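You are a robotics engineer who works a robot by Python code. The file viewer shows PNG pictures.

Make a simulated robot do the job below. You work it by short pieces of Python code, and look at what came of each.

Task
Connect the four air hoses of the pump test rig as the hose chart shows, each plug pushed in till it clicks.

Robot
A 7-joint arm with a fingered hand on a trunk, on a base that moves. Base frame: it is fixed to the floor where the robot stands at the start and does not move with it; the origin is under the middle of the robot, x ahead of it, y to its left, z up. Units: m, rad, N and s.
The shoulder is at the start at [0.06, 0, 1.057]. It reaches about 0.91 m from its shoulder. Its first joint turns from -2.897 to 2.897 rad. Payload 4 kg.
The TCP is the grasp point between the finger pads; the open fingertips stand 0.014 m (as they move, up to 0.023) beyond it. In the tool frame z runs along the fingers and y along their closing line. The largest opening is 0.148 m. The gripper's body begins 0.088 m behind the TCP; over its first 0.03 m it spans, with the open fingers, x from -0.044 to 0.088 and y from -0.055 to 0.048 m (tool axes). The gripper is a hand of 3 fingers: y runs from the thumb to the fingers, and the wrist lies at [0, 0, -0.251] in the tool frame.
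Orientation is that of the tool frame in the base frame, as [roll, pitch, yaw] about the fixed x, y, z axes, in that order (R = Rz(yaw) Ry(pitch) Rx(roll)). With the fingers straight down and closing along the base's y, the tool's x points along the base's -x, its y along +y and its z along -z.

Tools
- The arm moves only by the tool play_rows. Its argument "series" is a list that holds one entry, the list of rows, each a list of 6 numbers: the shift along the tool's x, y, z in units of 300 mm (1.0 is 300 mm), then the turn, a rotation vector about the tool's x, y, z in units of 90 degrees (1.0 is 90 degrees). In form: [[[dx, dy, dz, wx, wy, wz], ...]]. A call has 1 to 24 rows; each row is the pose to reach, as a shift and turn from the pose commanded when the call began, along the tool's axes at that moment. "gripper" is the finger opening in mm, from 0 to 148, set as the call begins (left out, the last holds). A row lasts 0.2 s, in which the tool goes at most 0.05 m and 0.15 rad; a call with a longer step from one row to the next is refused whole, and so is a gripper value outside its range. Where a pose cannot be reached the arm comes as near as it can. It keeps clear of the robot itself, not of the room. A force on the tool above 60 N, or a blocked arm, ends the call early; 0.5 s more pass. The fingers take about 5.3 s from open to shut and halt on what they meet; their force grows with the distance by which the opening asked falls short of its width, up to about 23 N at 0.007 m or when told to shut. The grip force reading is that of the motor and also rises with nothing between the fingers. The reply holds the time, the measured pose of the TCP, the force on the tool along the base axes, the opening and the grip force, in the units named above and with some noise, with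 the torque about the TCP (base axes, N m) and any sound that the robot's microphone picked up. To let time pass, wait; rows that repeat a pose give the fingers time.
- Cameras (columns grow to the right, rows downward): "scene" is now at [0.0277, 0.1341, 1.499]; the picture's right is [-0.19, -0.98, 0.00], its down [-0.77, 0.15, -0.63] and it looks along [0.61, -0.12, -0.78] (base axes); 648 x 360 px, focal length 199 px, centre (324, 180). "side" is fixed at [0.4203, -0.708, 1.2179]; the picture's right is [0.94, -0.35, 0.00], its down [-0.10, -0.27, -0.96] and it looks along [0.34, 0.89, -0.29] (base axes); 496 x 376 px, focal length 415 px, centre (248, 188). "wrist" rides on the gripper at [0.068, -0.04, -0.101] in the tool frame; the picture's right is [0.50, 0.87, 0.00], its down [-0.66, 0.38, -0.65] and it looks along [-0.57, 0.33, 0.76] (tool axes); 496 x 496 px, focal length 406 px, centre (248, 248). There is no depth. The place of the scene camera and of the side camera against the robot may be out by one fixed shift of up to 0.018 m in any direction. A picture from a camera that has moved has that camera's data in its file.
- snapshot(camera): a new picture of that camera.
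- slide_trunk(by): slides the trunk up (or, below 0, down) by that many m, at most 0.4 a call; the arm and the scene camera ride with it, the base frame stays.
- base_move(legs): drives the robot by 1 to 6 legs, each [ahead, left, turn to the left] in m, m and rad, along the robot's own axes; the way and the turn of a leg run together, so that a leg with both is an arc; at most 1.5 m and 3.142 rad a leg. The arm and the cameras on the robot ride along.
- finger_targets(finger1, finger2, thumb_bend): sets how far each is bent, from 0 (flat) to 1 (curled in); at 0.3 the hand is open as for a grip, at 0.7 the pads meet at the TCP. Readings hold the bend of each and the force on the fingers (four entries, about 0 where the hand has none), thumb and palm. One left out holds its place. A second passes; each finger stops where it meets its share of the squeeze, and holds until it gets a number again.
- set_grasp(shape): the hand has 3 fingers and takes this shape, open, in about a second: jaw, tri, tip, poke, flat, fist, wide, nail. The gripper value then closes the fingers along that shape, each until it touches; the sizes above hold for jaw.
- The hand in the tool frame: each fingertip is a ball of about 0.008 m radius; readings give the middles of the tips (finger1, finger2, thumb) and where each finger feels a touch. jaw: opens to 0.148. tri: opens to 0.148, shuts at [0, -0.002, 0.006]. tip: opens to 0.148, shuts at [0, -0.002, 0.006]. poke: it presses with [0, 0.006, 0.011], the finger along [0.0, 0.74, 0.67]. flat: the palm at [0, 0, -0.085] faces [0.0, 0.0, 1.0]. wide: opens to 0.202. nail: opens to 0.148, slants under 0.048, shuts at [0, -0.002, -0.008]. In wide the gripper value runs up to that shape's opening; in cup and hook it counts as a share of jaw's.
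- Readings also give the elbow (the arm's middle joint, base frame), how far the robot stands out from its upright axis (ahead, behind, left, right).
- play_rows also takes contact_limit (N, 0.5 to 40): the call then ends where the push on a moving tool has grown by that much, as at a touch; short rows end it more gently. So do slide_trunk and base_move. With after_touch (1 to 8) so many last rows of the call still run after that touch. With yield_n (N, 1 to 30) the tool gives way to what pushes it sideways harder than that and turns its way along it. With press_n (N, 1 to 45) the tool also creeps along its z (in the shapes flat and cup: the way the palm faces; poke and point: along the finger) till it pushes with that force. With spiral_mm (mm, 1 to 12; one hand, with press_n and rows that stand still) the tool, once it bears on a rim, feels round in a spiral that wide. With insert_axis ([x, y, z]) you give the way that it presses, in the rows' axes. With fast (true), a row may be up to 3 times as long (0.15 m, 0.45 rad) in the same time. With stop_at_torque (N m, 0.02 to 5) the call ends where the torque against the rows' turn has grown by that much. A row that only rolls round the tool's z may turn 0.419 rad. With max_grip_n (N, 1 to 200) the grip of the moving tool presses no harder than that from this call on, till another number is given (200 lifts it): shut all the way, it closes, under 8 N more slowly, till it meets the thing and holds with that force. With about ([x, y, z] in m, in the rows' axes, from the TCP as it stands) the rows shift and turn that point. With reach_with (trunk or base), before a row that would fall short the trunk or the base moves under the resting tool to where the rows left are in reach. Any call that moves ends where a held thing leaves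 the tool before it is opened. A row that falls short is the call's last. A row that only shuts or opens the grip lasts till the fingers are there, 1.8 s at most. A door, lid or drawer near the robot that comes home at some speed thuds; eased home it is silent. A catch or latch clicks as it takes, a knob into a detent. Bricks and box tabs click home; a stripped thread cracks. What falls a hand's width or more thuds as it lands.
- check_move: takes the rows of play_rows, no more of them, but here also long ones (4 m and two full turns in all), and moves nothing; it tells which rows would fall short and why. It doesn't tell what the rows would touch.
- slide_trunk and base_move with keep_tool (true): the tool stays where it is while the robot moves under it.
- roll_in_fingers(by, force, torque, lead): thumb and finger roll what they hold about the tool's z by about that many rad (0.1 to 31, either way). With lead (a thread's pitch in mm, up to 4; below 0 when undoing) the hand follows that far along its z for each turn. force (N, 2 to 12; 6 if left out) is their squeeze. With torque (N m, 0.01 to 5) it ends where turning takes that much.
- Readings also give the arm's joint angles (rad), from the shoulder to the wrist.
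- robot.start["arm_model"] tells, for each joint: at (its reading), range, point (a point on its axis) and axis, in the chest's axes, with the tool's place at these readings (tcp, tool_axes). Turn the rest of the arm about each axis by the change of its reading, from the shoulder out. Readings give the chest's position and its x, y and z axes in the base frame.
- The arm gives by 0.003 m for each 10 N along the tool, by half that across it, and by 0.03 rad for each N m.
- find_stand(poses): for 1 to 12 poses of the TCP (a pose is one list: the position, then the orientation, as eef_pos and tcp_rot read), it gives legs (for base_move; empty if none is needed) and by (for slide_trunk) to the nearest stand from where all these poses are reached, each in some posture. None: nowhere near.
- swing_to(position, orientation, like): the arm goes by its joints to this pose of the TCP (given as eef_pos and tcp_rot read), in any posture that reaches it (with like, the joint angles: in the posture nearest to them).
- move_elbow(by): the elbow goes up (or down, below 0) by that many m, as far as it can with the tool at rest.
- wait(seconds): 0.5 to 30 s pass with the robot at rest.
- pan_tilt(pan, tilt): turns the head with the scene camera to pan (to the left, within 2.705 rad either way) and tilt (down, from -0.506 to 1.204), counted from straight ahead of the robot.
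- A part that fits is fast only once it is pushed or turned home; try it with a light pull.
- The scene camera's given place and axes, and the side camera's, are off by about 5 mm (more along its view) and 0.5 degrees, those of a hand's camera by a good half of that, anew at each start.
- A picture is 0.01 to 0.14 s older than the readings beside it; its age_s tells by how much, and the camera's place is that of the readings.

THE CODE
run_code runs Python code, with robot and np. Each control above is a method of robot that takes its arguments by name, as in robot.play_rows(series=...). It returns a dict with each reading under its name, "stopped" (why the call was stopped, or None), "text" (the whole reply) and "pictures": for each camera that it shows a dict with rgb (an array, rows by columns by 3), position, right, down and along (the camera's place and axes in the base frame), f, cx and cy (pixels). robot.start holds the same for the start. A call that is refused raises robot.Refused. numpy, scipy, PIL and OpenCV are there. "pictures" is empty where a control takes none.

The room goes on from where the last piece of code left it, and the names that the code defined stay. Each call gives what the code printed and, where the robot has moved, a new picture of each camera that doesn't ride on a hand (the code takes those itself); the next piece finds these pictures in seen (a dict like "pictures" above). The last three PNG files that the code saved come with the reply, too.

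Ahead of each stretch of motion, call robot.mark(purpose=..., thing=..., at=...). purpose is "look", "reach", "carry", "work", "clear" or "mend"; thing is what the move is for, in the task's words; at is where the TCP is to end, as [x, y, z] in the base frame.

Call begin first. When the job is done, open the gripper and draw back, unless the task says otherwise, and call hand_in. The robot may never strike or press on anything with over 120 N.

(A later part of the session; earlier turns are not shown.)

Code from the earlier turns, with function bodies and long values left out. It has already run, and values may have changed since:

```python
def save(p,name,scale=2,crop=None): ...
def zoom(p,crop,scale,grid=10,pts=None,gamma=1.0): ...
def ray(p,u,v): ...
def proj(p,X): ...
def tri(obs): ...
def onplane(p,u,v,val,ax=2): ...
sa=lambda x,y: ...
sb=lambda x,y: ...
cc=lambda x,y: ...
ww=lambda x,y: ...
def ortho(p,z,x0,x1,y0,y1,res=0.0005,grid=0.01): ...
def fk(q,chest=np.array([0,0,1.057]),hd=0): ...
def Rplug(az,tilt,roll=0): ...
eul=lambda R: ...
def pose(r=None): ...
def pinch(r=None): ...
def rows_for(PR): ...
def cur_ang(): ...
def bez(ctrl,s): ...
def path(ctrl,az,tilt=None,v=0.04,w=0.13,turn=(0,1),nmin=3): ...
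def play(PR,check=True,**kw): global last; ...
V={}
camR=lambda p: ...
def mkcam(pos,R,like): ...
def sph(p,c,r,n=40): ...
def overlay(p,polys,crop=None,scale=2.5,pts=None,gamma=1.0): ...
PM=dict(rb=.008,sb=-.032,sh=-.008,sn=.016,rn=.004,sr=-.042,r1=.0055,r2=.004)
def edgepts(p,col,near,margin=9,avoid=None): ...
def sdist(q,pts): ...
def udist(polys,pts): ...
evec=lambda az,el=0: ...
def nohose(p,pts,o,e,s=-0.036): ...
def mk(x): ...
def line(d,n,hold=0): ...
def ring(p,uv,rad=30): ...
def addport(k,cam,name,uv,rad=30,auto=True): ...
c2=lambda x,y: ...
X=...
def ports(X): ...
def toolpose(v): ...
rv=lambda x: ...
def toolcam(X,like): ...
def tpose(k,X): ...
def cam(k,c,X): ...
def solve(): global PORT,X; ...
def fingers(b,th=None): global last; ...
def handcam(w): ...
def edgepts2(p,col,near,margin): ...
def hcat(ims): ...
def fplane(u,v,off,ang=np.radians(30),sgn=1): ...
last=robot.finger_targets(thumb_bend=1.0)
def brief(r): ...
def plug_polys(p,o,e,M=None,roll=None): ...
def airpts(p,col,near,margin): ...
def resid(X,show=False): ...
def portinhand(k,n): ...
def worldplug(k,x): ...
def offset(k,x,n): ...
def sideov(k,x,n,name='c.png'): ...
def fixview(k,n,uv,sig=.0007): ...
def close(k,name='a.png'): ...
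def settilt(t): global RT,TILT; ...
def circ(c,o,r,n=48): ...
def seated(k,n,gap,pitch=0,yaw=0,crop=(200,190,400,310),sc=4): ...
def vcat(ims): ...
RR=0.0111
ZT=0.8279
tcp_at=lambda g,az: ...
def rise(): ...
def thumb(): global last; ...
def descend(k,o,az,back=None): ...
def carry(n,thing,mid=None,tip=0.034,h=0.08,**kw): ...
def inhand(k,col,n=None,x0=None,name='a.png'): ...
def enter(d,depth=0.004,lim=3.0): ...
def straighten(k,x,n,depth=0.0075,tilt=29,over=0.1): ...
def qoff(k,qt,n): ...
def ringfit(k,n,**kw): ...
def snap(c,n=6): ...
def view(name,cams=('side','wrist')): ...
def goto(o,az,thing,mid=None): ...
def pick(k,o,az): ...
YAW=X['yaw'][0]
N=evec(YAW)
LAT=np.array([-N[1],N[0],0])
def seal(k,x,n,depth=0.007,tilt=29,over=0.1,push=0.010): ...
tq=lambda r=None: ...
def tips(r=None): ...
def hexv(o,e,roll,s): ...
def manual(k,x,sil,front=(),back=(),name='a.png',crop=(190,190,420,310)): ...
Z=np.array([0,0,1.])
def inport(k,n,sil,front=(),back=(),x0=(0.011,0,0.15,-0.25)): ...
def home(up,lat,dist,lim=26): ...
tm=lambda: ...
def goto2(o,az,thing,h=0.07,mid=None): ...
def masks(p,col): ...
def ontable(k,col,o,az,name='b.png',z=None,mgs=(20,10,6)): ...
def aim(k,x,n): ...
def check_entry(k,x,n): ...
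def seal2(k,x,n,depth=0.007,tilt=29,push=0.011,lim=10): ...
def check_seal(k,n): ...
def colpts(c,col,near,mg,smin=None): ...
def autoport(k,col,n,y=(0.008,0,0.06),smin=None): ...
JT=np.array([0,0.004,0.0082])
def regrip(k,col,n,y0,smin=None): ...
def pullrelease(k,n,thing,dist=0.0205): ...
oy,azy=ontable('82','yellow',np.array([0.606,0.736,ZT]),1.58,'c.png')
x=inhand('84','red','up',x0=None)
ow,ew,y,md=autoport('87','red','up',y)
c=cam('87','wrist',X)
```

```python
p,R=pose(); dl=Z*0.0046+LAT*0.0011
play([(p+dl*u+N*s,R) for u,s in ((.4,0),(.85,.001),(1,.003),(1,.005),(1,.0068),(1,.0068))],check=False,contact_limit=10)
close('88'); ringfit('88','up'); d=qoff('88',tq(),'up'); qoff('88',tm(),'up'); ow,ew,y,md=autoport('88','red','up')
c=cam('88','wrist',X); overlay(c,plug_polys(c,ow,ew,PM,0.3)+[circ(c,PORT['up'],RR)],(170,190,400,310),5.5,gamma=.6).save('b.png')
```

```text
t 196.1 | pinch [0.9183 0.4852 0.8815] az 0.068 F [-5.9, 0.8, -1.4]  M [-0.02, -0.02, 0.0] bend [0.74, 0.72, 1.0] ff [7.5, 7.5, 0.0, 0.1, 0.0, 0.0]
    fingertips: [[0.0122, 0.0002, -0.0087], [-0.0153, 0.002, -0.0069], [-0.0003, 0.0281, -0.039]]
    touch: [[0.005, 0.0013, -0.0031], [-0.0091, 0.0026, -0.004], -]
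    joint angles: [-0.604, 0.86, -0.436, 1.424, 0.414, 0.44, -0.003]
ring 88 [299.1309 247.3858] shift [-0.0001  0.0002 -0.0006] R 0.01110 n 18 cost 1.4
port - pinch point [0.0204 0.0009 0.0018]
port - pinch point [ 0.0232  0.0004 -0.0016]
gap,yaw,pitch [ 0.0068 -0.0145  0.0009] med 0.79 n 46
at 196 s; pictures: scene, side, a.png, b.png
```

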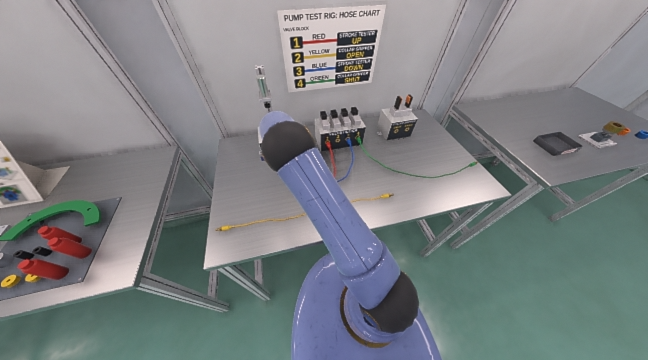

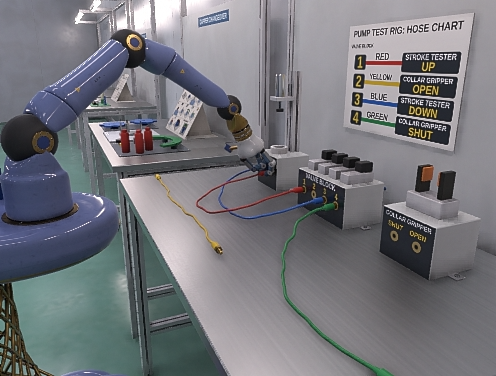

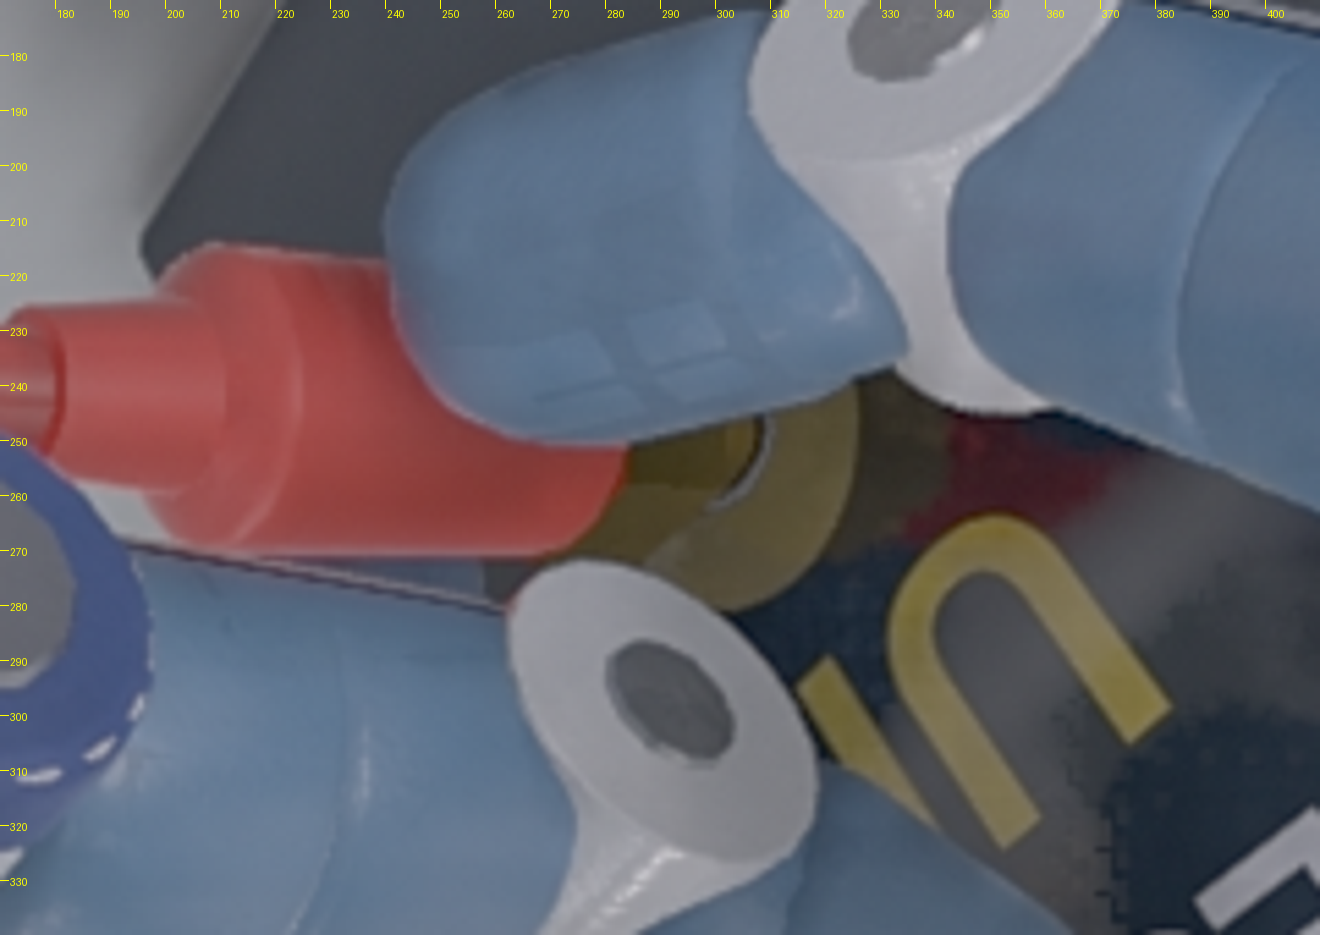

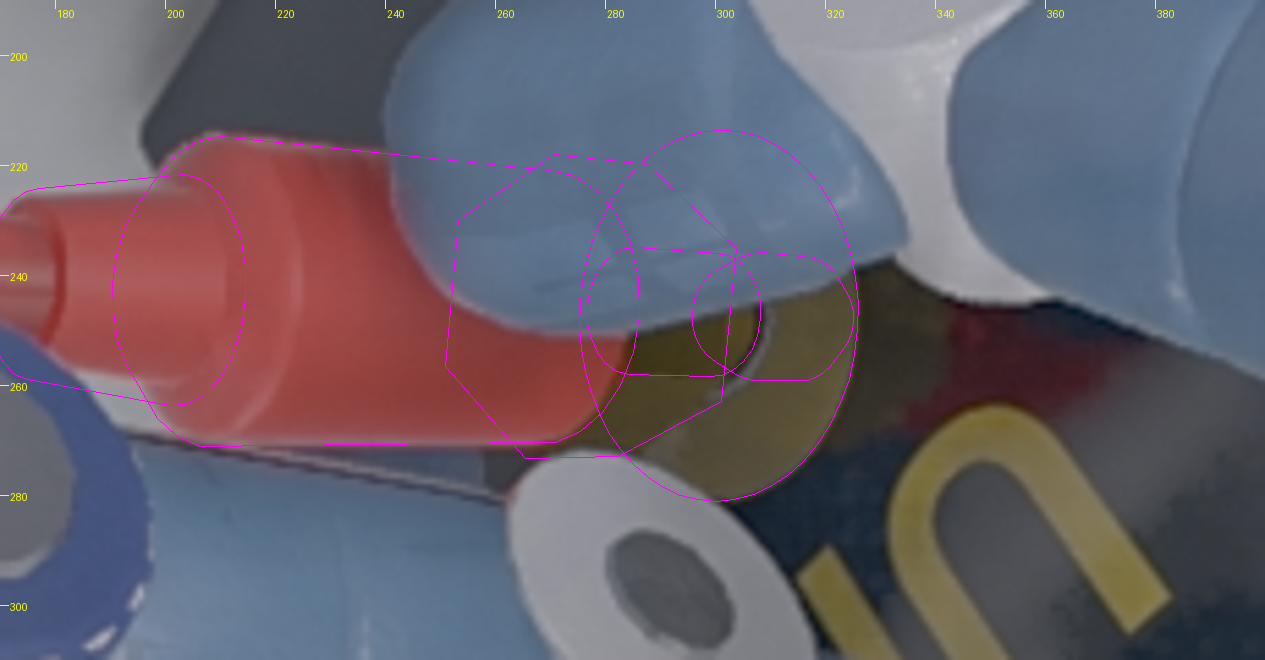

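```python
def regrip(k,col,n,y0,smin=None):
    fingers(0.635); p,R=pose(); play([(p-N*b+Z*h,R) for b,h in ((0.0012,0.0005),(0.005,0.0025),(0.012,0.0055))],check=False)
    V[k]={'wrist':snap('wrist',2),'r':last}; ringfit(k,n); ow,ew,y,md=autoport(k,col,n,[y0[0]+.001,0,0.07],smin); c=cam(k,'wrist',X)
    p,R=tpose(k,X); d=ow-0.0400*ew-Z*0.0005-(p+R@JT); print('move',d@N,d@LAT,d[2]); ok=md<1.5 and 0.002<y[0]<0.0135 and abs(y[1])<.15 and -.02<y[2]<.25
    if ok:
        p,R=pose(); play([(p+d*u,R) for u in (.4,.85,1)],check=False); fingers(0.70)
    overlay(c,plug_polys(c,ow,ew)[:2],(170,190,400,310),5,gamma=.6).save('b.png'); return ok
ok=regrip('89','red','up',y); print(ok)
close('90'); X['n90']=X['n89'].copy(); d=qoff('90',tm(),'up'); qoff('90',tq(),'up')
```

```text
t 197.4 | pinch [0.9193 0.4855 0.8798] az 0.067 F [-0.9, -0.7, -1.2] [-2.38, -1.09, 0.48] M [-0.02, -0.05, 0.04] bend [0.64, 0.67, 1.0] ff [1.7, 0.6, 0.0, 0.0, 0.0, 0.0]
    fingertips: [[0.019, 0.0074, 0.0042], [-0.0155, 0.0062, 0.0018], [-0.0005, 0.028, -0.0385]]
    touch: [[0.0335, 0.0249, -0.0058], [-0.008, 0.0081, -0.0004], -]
    joint angles: [-0.6, 0.862, -0.435, 1.419, 0.414, 0.443, -0.003]
grip 0.9 0.0348
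t 198.5 | pinch [0.907  0.4849 0.8836] az 0.069 F [-0.7, -0.7, 0.2]  M [-0.03, 0.02, -0.02] bend [0.64, 0.63, 1.0] ff [0.0, 0.1, 0.0, 0.1, 0.0, 0.0]
    fingertips: [[0.0179, 0.01, 0.0044], [-0.0188, 0.0113, 0.0035], [-0.0005, 0.028, -0.0385]]
    joint angles: [-0.618, 0.827, -0.438, 1.475, 0.41, 0.424, -0.003]
ring 89 [311.2166 239.4175] shift [0.0009 0.0004 0.001 ] R 0.01110 n 31 cost 4.5
gap,yaw,pitch [ 0.0068 -0.0438  0.0166] med 0.60 n 74
move -0.0237638235464275 0.0005382870177407801 0.0051469657155778226
t 199.4 | pinch [0.8834 0.4831 0.8891] az 0.069 F [-0.5, -0.3, -0.5]  M [0.01, -0.02, 0.02] bend [0.63, 0.63, 0.99] ff [0.1, 0.1, 0.1, 0.0, 0.0, 0.0]
    fingertips: [[0.0182, 0.0102, 0.0059], [-0.0179, 0.0107, 0.006], [-0.0005, 0.028, -0.0385]]
    joint angles: [-0.651, 0.761, -0.443, 1.585, 0.401, 0.379, -0.003]
t 200.7 | pinch [0.8831 0.4832 0.8919] az 0.067 F [3.3, -1.0, 1.4] [1.12, -0.2, 0.67] M [-0.02, -0.05, -0.02] bend [0.68, 0.68, 1.0] ff [4.6, 4.9, 0.0, 0.0, 0.0, 0.0]
    fingertips: [[0.0089, 0.004, 0.0073], [-0.0096, 0.0048, 0.0065], [0.0, 0.0274, -0.0386]]
    touch: [[0.0043, 0.0031, 0.0092], [-0.004, 0.0032, 0.0087], -]
    joint angles: [-0.653, 0.761, -0.445, 1.583, 0.401, 0.379, -0.002]
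grip 5.2 0.0378
True
port - pinch point [ 0.046  -0.0013 -0.0033]
port - pinch point [ 0.0461 -0.0018 -0.0009]
at 201 s; pictures: scene, side, b.png, a.png
```

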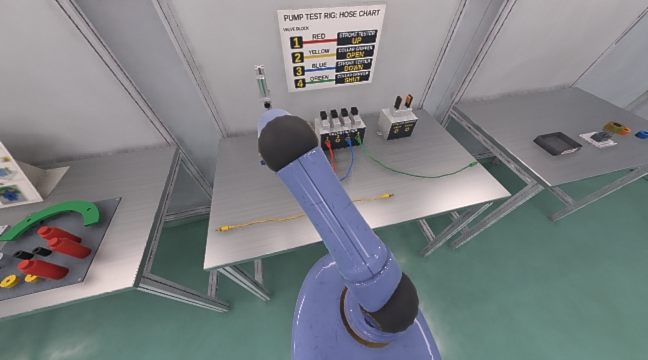

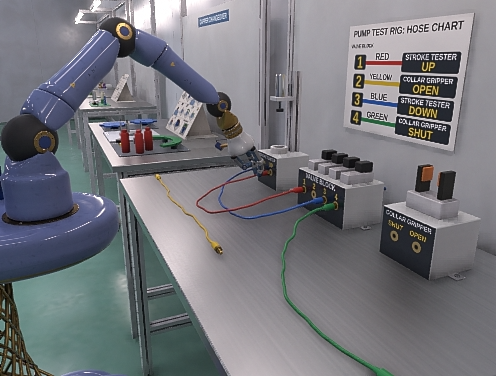

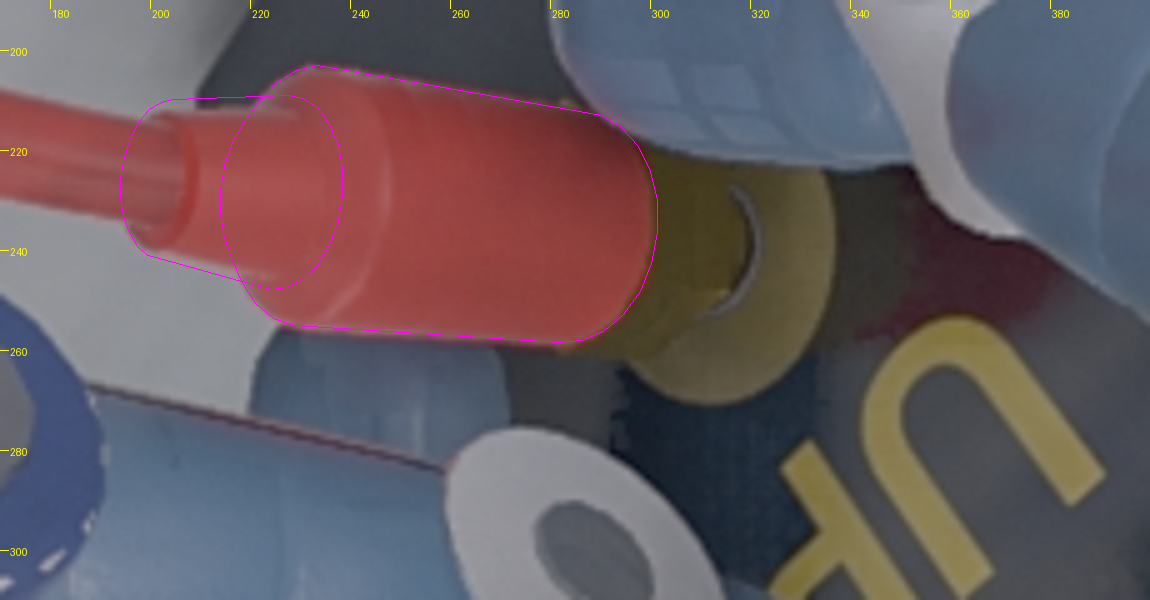

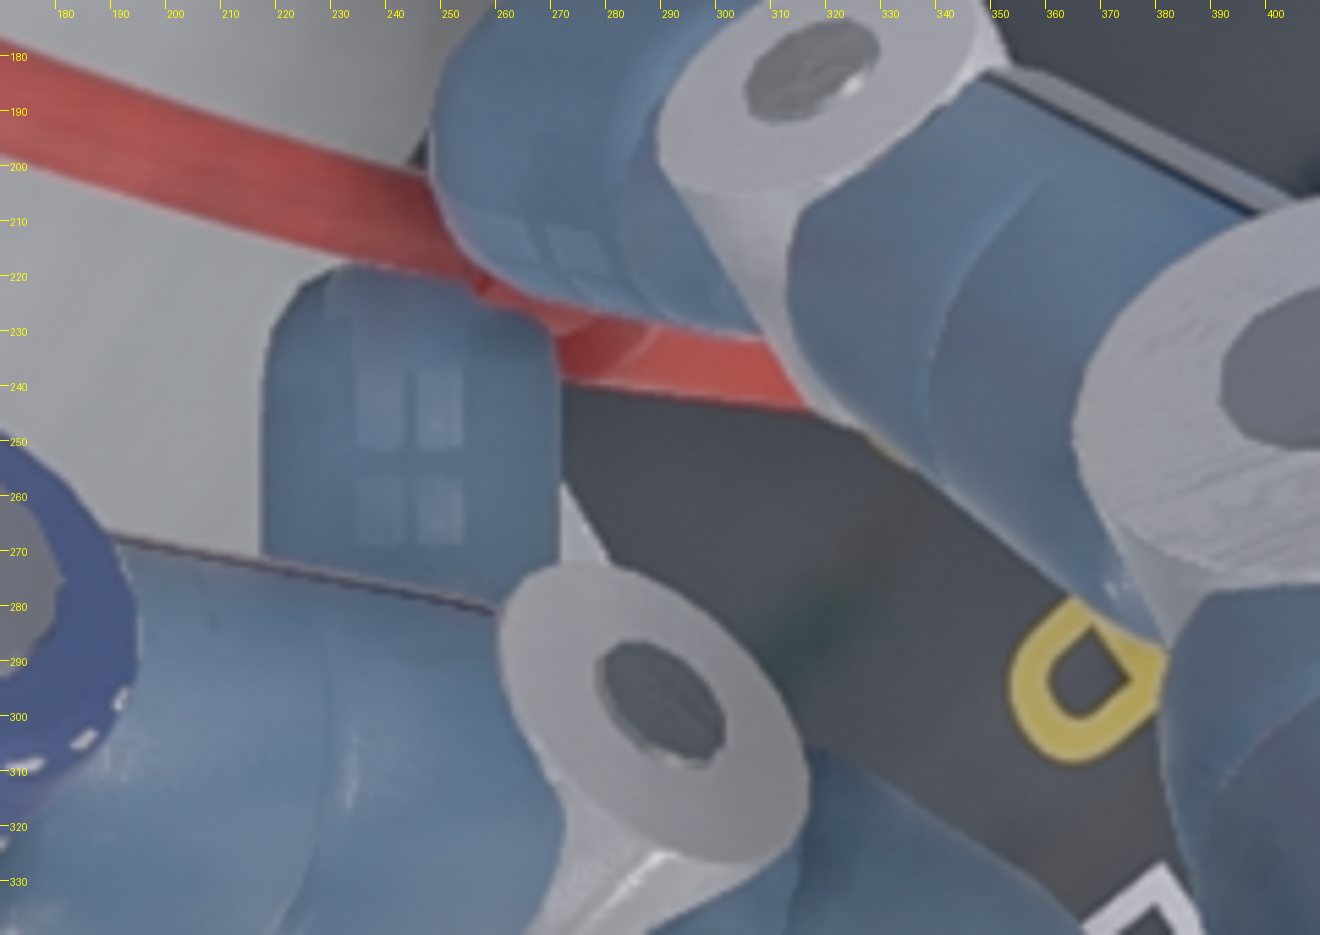

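```python
home(-0.0032,-0.001,0.046-0.0373+0.0135)
close('91'); X['n91']=np.zeros(6); qoff('91',tm(),'up'); seated('91','up',0.001,crop=(170,170,400,310),sc=5).save('b.png')
```

```text
t 203.6 | pinch [0.8959 0.4852 0.8897] az 0.067 F [-22.1, -1.3, 6.4] [-22.15, -1.43, 6.6] M [-0.01, 0.12, 0.02] bend [0.71, 0.7, 1.0] ff [12.2, 11.3, 0.0, 0.1, 0.0, 0.0]
    fingertips: [[0.0092, -0.0038, 0.0057], [-0.0108, -0.004, 0.0051], [0.0002, 0.0264, -0.0415]]
    touch: [[0.0053, 0.0001, 0.0081], [-0.0068, -0.0012, 0.0079], -]
    joint angles: [-0.628, 0.803, -0.44, 1.504, 0.4, 0.431, 0.003]
port - pinch point [ 0.0431 -0.0011  0.0029]
at 204 s; pictures: scene, side, a.png, b.png
```

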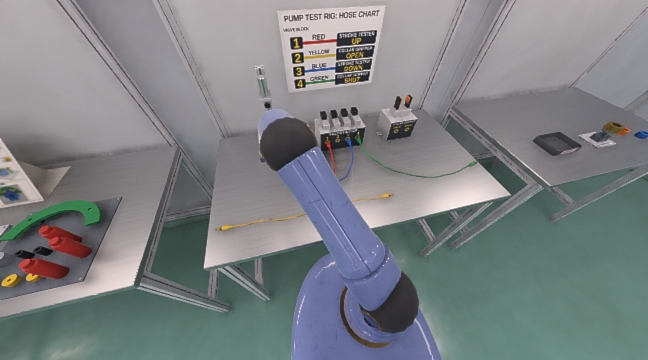

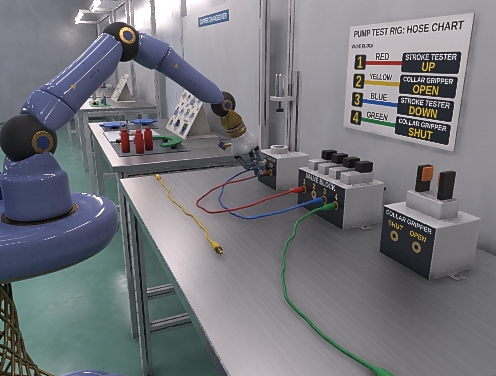

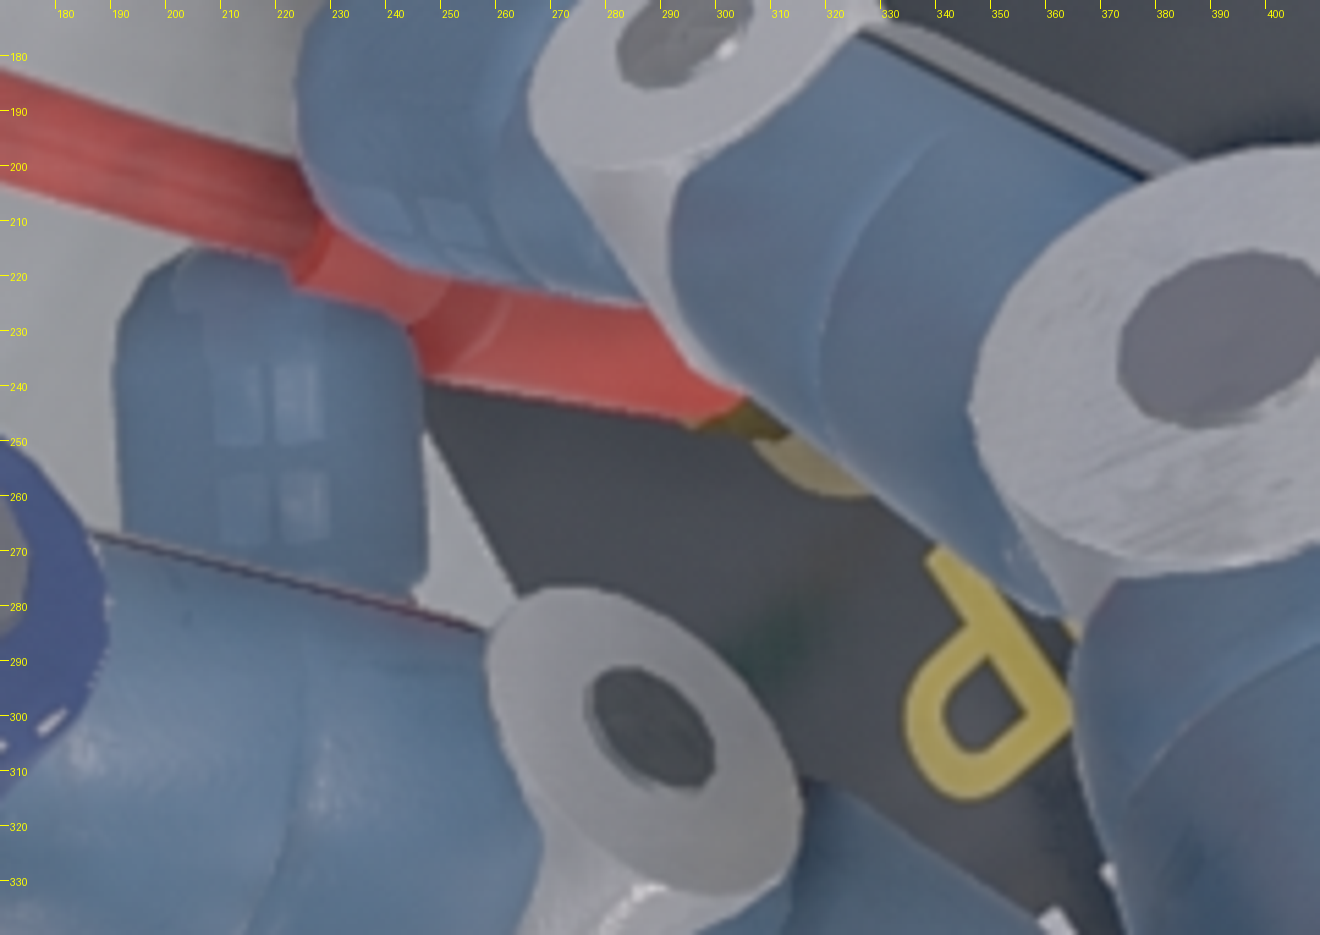

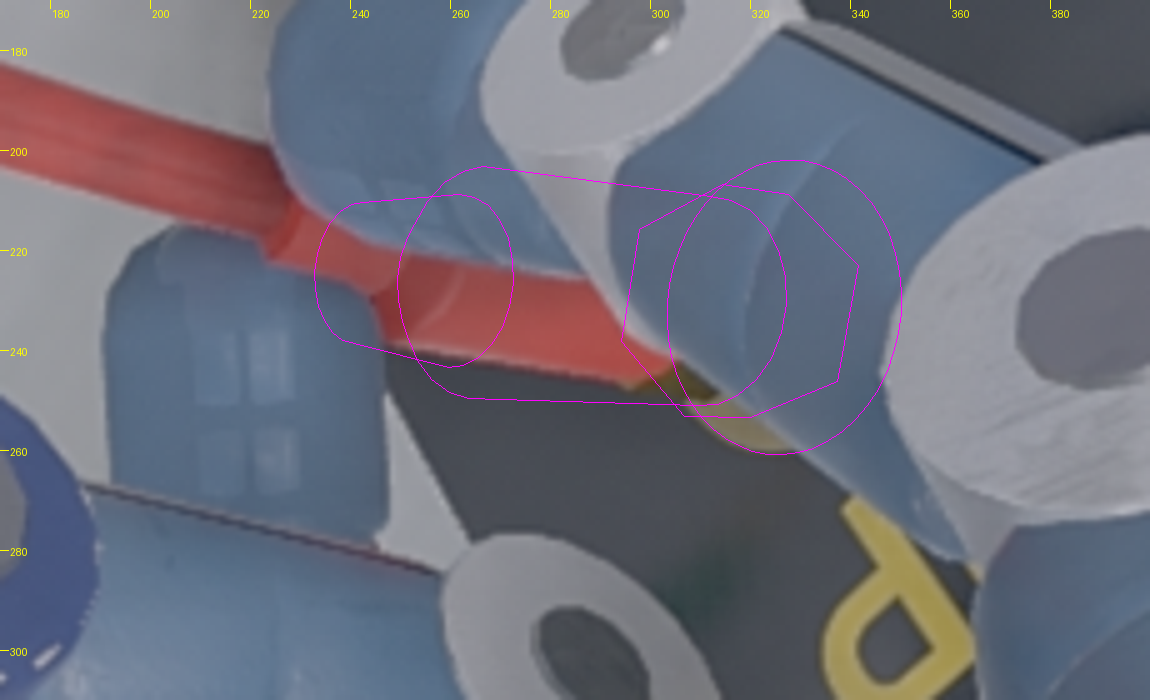

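```python
p,R=pose(); dl=Z*0.006-LAT*0.0005
play([(p+dl*u+N*s,R) for u,s in ((.3,0),(.65,0),(.9,0),(1,.001),(.95,.003),(.9,.004),(.9,.004),(.9,.004))],check=False,contact_limit=10)
close('92'); X['n92']=np.zeros(6); qoff('92',tm(),'up'); seated('92','up',0.001,crop=(170,170,400,310),sc=5).save('b.png')
```

```text
t 205.4 | pinch [0.9033 0.4841 0.8927] az 0.068 F [-20.5, -3.4, 3.1] [-19.36, -2.91, 2.07] M [-0.08, 0.09, -0.02] bend [0.7, 0.71, 1.0] ff [8.0, 12.3, 0.0, 0.0, 0.0, 0.0]
    fingertips: [[0.0119, -0.0007, 0.004], [-0.01, -0.0039, 0.0049], [0.0003, 0.0287, -0.0415]]
    touch: [[0.0082, 0.0004, 0.0066], [-0.0073, 0.0001, 0.0081], -]
    joint angles: [-0.62, 0.812, -0.442, 1.471, 0.394, 0.454, 0.007]
    heard: snap
port - pinch point [ 0.0355 -0.0014 -0.0023]
at 205 s; pictures: scene, side, a.png, b.png
```

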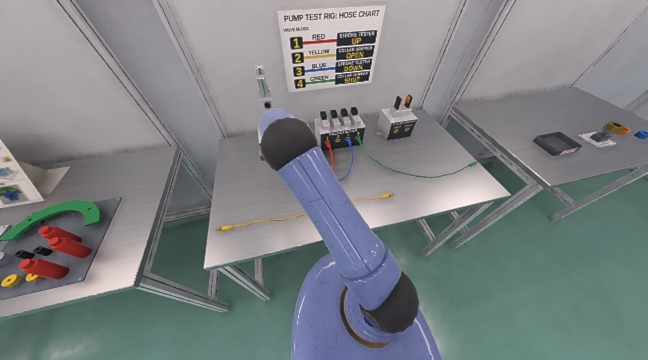

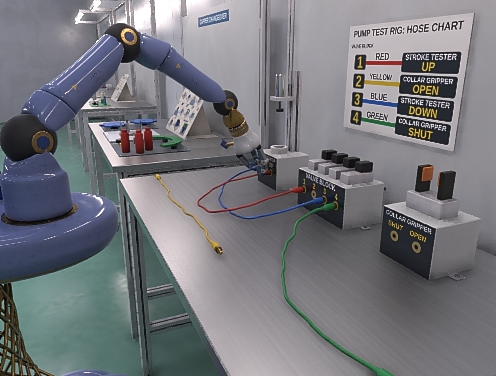

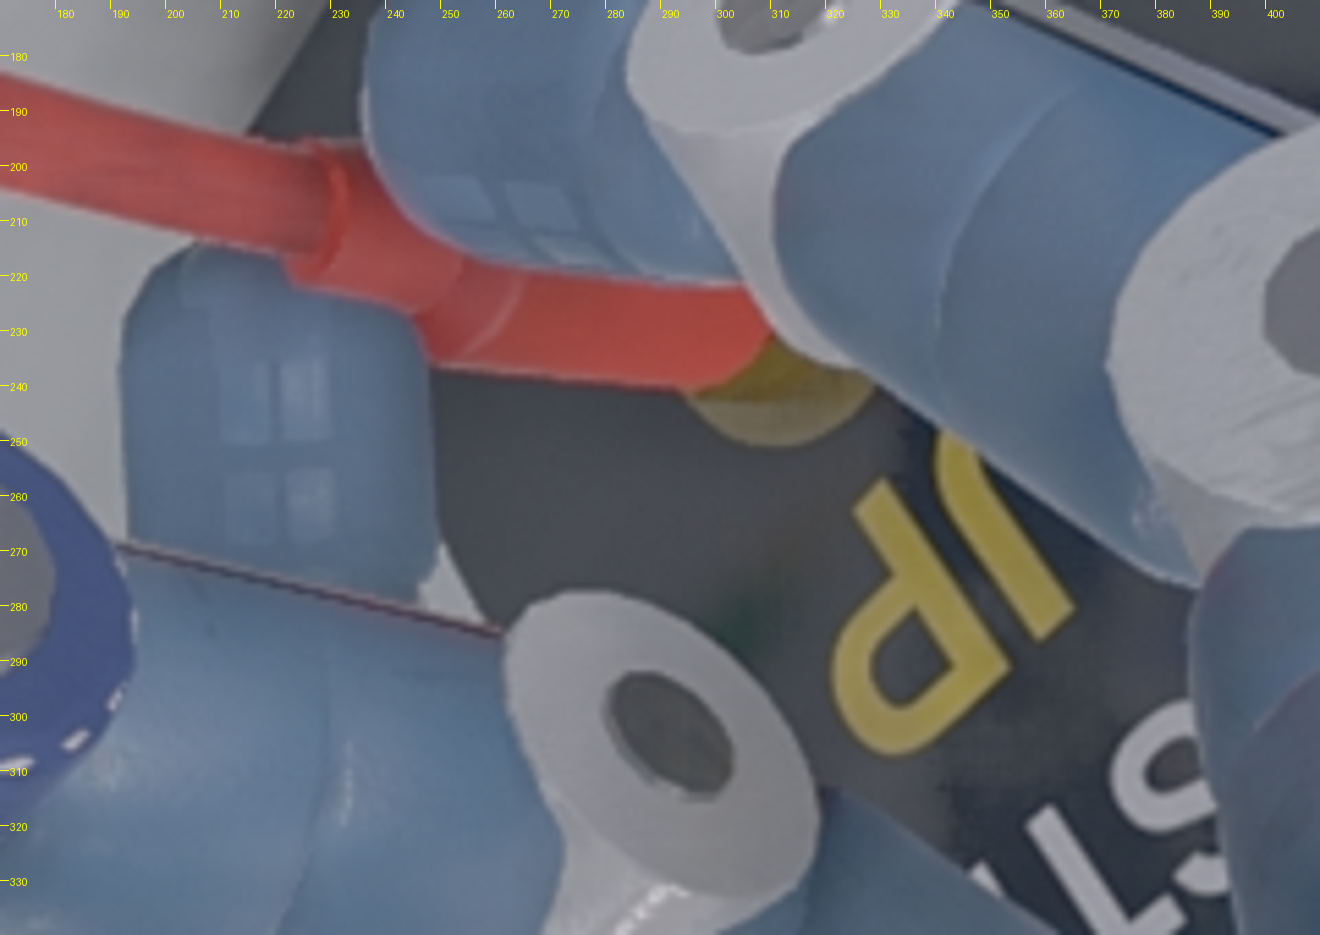

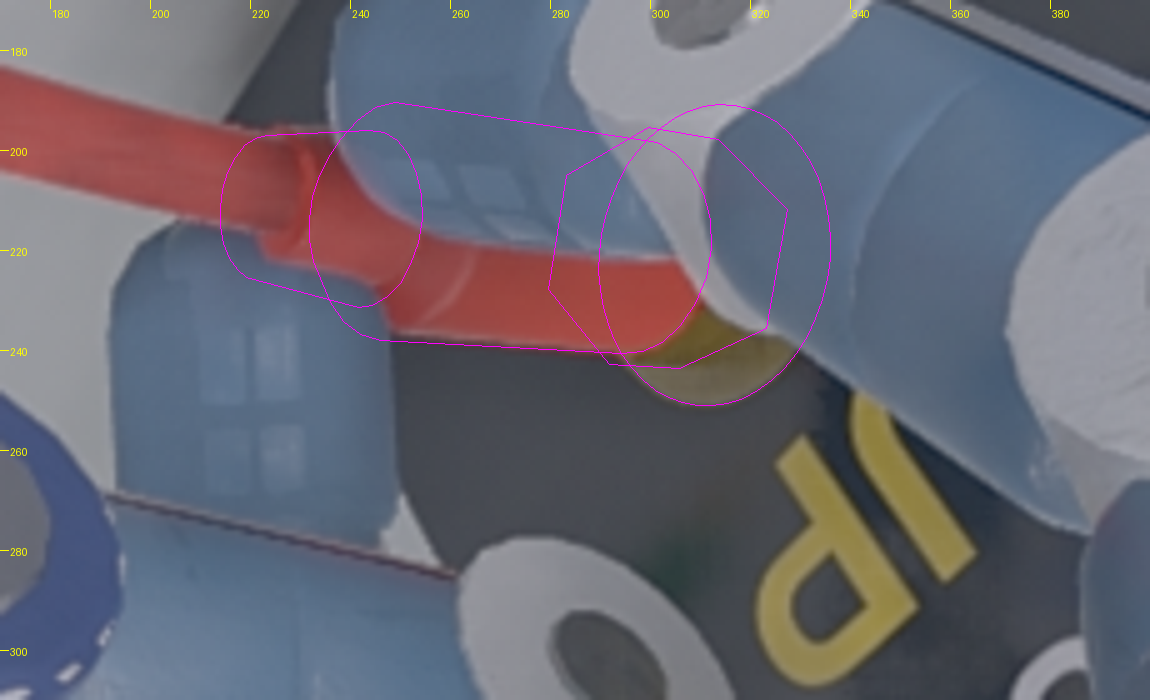

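```python
pullrelease('93','up','red hose plug',0.0205)
ortho(cam('93','scene',X),ZT,0.45,1.05,-0.5,0.85,0.0011,0.05).save('c.png')
```

```text
t 207.0 | pinch [0.8905 0.4834 0.8926] az 0.064 F [2.4, -1.3, 0.6] [1.98, -0.87, 0.06] M [0.01, 0.01, -0.03] bend [0.68, 0.68, 1.0] ff [2.5, 3.7, 0.1, 0.0, 0.1, 0.0]
    fingertips: [[0.0095, 0.0012, 0.0102], [-0.0087, 0.0047, 0.0068], [0.0003, 0.0287, -0.0415]]
    touch: [[0.0036, 0.0029, 0.0097], [-0.0032, 0.0046, 0.008], -]
    joint angles: [-0.642, 0.771, -0.442, 1.555, 0.393, 0.396, 0.005]
port - pinch point [ 0.041  -0.001  -0.0009]
t 208.1 | pinch [0.8909 0.4838 0.8918] az 0.068 F [-0.1, -0.7, 0.3] [0.67, -0.56, 0.45] M [-0.02, -0.01, -0.02] bend [0.62, 0.63, 1.0] ff [0.0, 0.0, 0.0, 0.1, 0.0, 0.0]
    fingertips: [[0.0178, 0.0108, 0.007], [-0.0177, 0.01, 0.006], [0.0002, 0.028, -0.0384]]
    joint angles: [-0.642, 0.77, -0.442, 1.557, 0.393, 0.396, 0.005]
grip 0.1 0.0371
ring 93 [333.0801 226.3574] shift [-0.0001 -0.0002 -0.0004] R 0.01110 n 27 cost 3.8
at 208 s; pictures: scene, side, b.png, c.png
```

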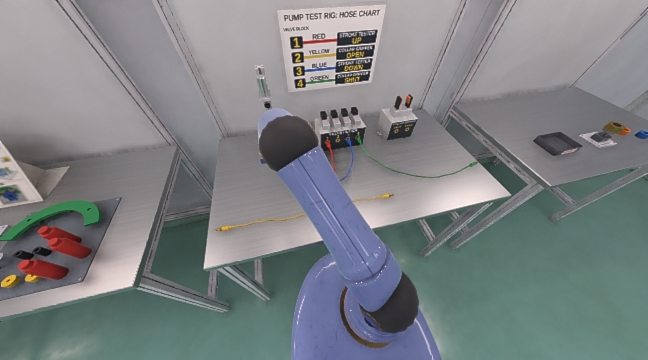

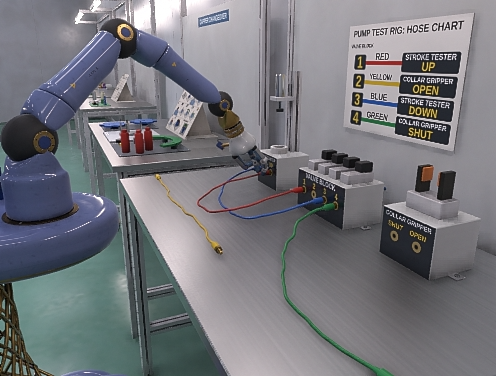

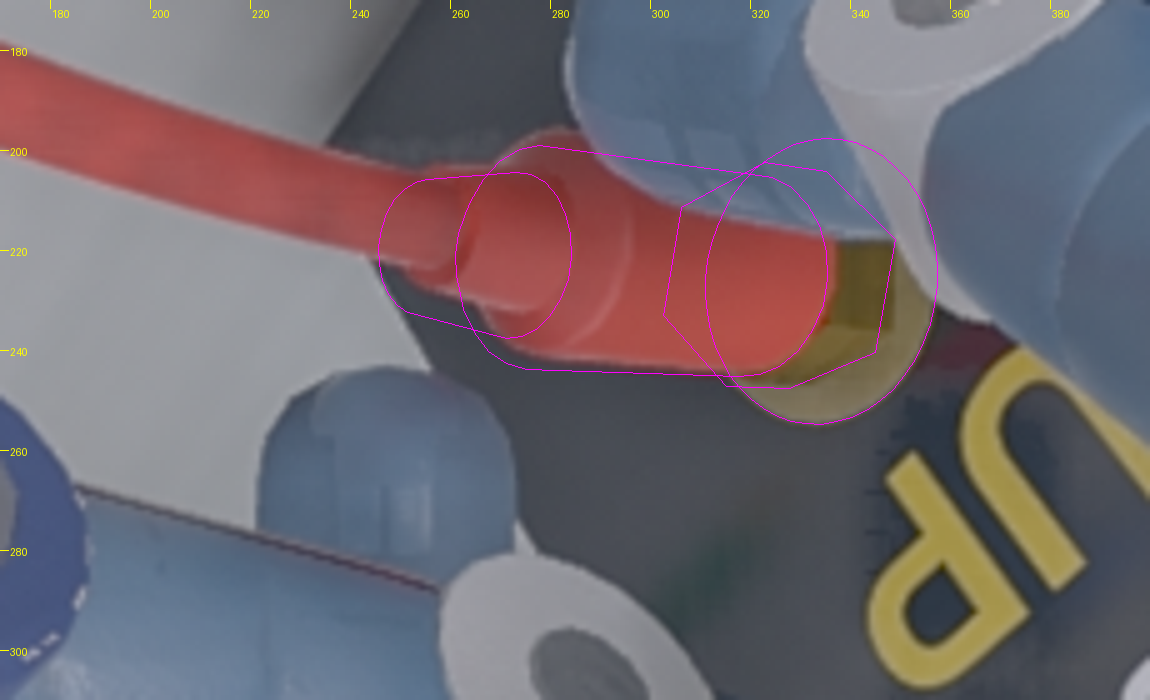

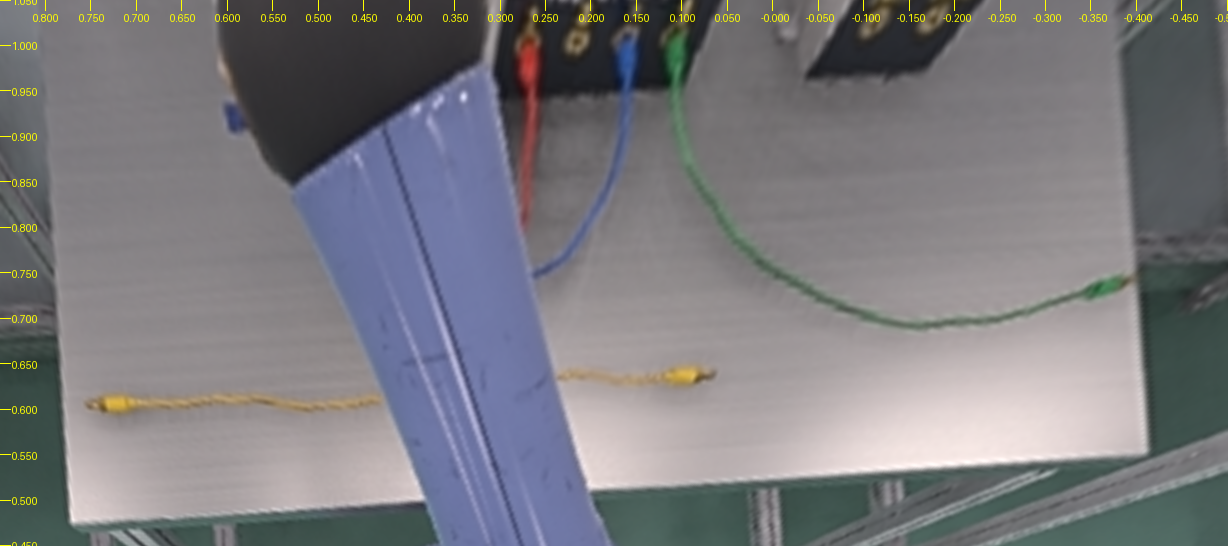

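```python
o,az=oy.copy(),azy
goto2(o,az,'yellow hose plug')
view('94'); save(V['94']['wrist'],'a.png',2)
o,az=ontable('94','yellow',o,az)
```

```text
15 every row is in reach
fingertips at the last pose, as now bent (base frame): [[0.587, 0.716, 0.848], [0.623, 0.717, 0.849], [0.605, 0.719, 0.896]]
t 211.5 | pinch [0.6049 0.7091 0.8624] az 1.603 F [-0.3, 0.6, -0.4]  M [-0.02, 0.0, 0.01] bend [0.63, 0.63, 0.53] ff [0.1, 0.0, 0.1, 0.1, 0.0, 0.1]
    fingertips: [[0.0238, 0.0149, -0.0083], [-0.0242, 0.0138, -0.0083], [0.0004, -0.0276, -0.0086]]
    joint angles: [-0.674, 0.623, 0.138, 1.798, 0.295, 0.525, -1.061]
on table [0.6046 0.7362 0.8279] az 1.597 roll 1.05 rms 1.70 n 214
at 212 s; pictures: scene, side, a.png, b.png
```

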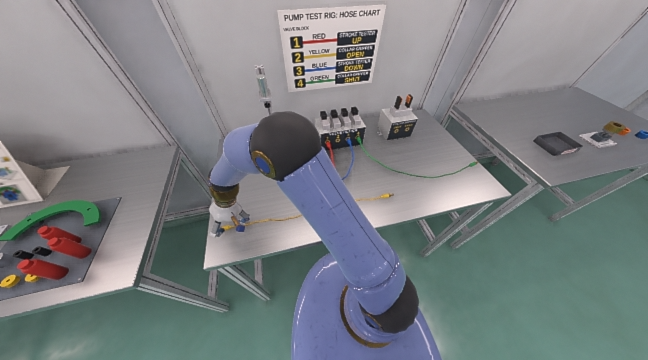

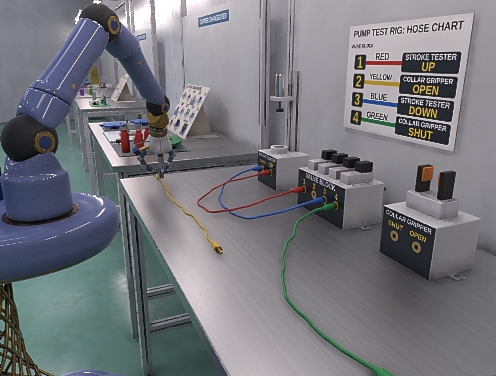

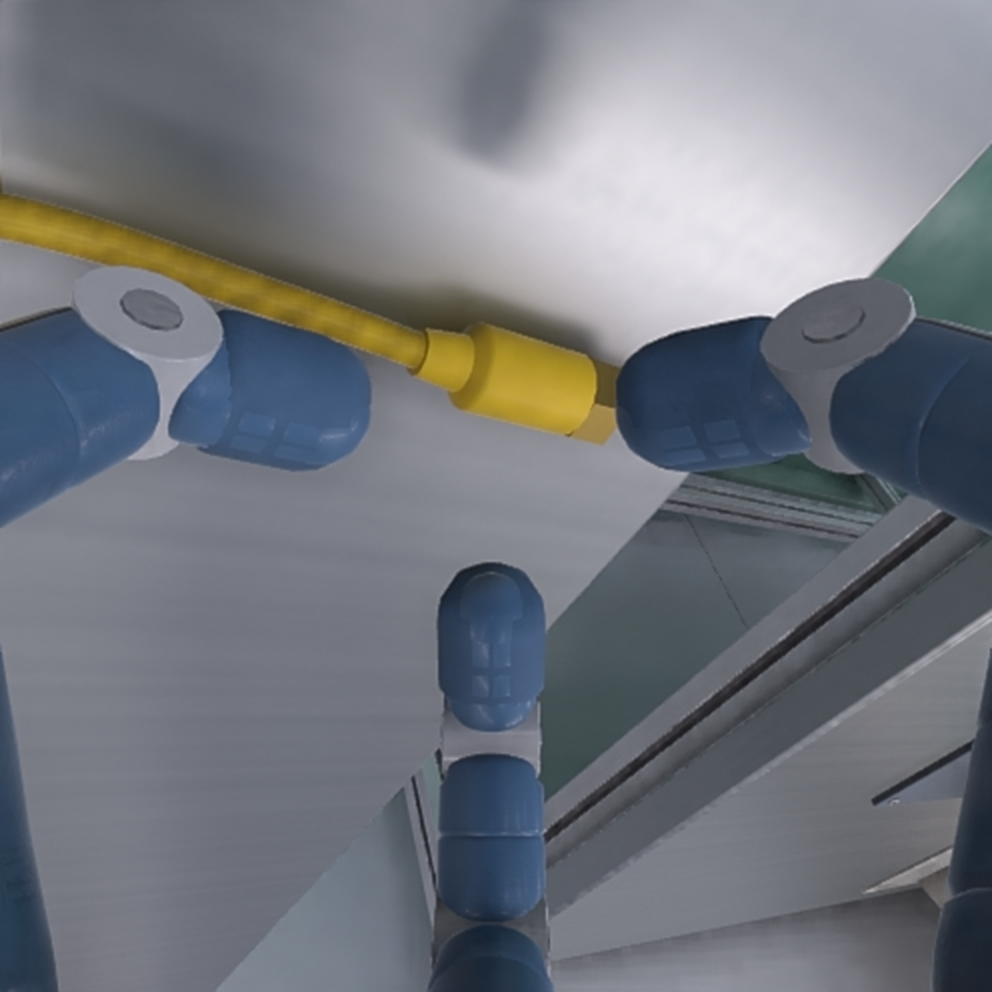

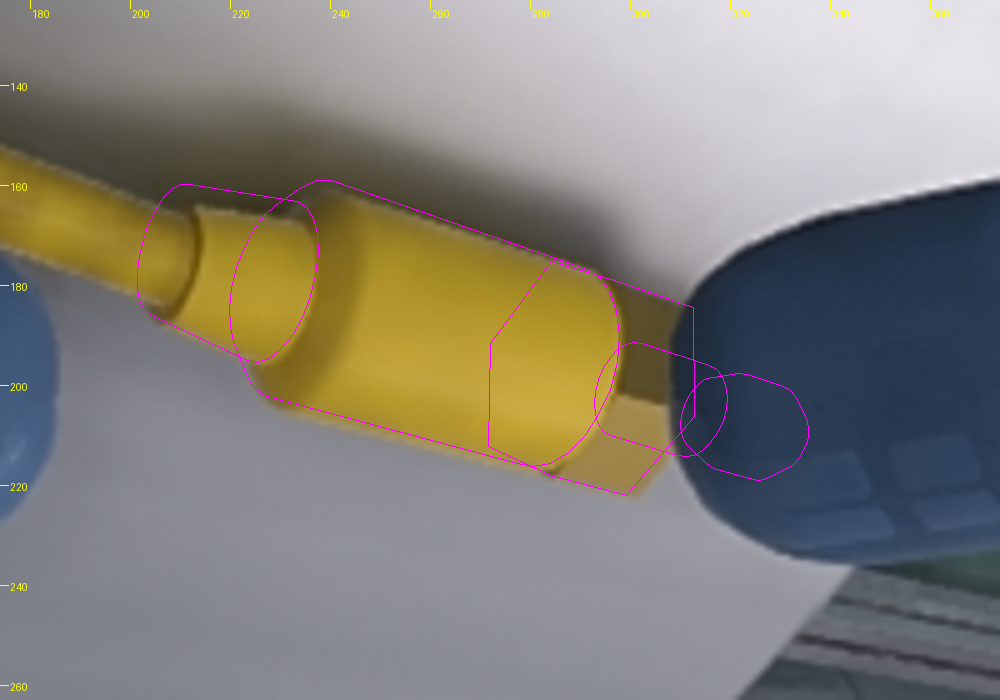

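```python
o,az=np.array([0.6052,0.7370,ZT]),1.603
ok=pick('94',o,az); print(ok,tips())
if ok and np.mean(last['finger forces'][:2])<6.4: fingers(1.0)
view('95'); x=inhand('95','yellow',None,x0=[0.023,0,-0.002,0,0.0,0.03],name='b.png')
```

```text
t 216.0 | pinch [0.6061 0.7099 0.8288] az 1.603 F [-0.7, -0.2, -0.1]  M [0.02, 0.0, -0.02] bend [0.63, 0.63, 1.0] ff [0.0, 0.0, 0.0, 0.0, 0.1, 0.0]
    fingertips: [[0.0238, 0.0149, -0.0083], [-0.0248, 0.0146, -0.0075], [-0.0003, 0.0281, -0.0373]]
    joint angles: [-0.66, 0.696, 0.155, 1.796, 0.295, 0.454, -1.08]
    a touch in row 12; it went on from row 14
t 217.3 | pinch [0.6062 0.7104 0.8278] az 1.605 F [0.1, 0.5, 1.6] [-0.35, 0.5, 2.4] M [0.02, 0.04, -0.02] bend [0.71, 0.76, 1.0] ff [11.9, 10.1, 0.0, 0.1, 0.1, 0.0]
    fingertips: [[0.0165, 0.007, -0.0078], [-0.0107, 0.0021, -0.0163], [0.0, 0.0277, -0.0395]]
    touch: [[0.011, 0.0051, -0.0075], [-0.0042, 0.002, -0.0091], -]
    joint angles: [-0.661, 0.7, 0.152, 1.785, 0.293, 0.473, -1.075]
grip 10.8 0.0252
True [0.6035 0.7058 0.8306]
in hand: shoulder [0.0161 0.0002 0.0013] yaw,pitch,roll [-0.1316 -0.0556  0.114 ] tips mid [-0.0045  0.0029  0.0028] tip [ 0.0329 -0.0021  0.0004] cost 130.1 n 185
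at 217 s; pictures: scene, side, b.png
```

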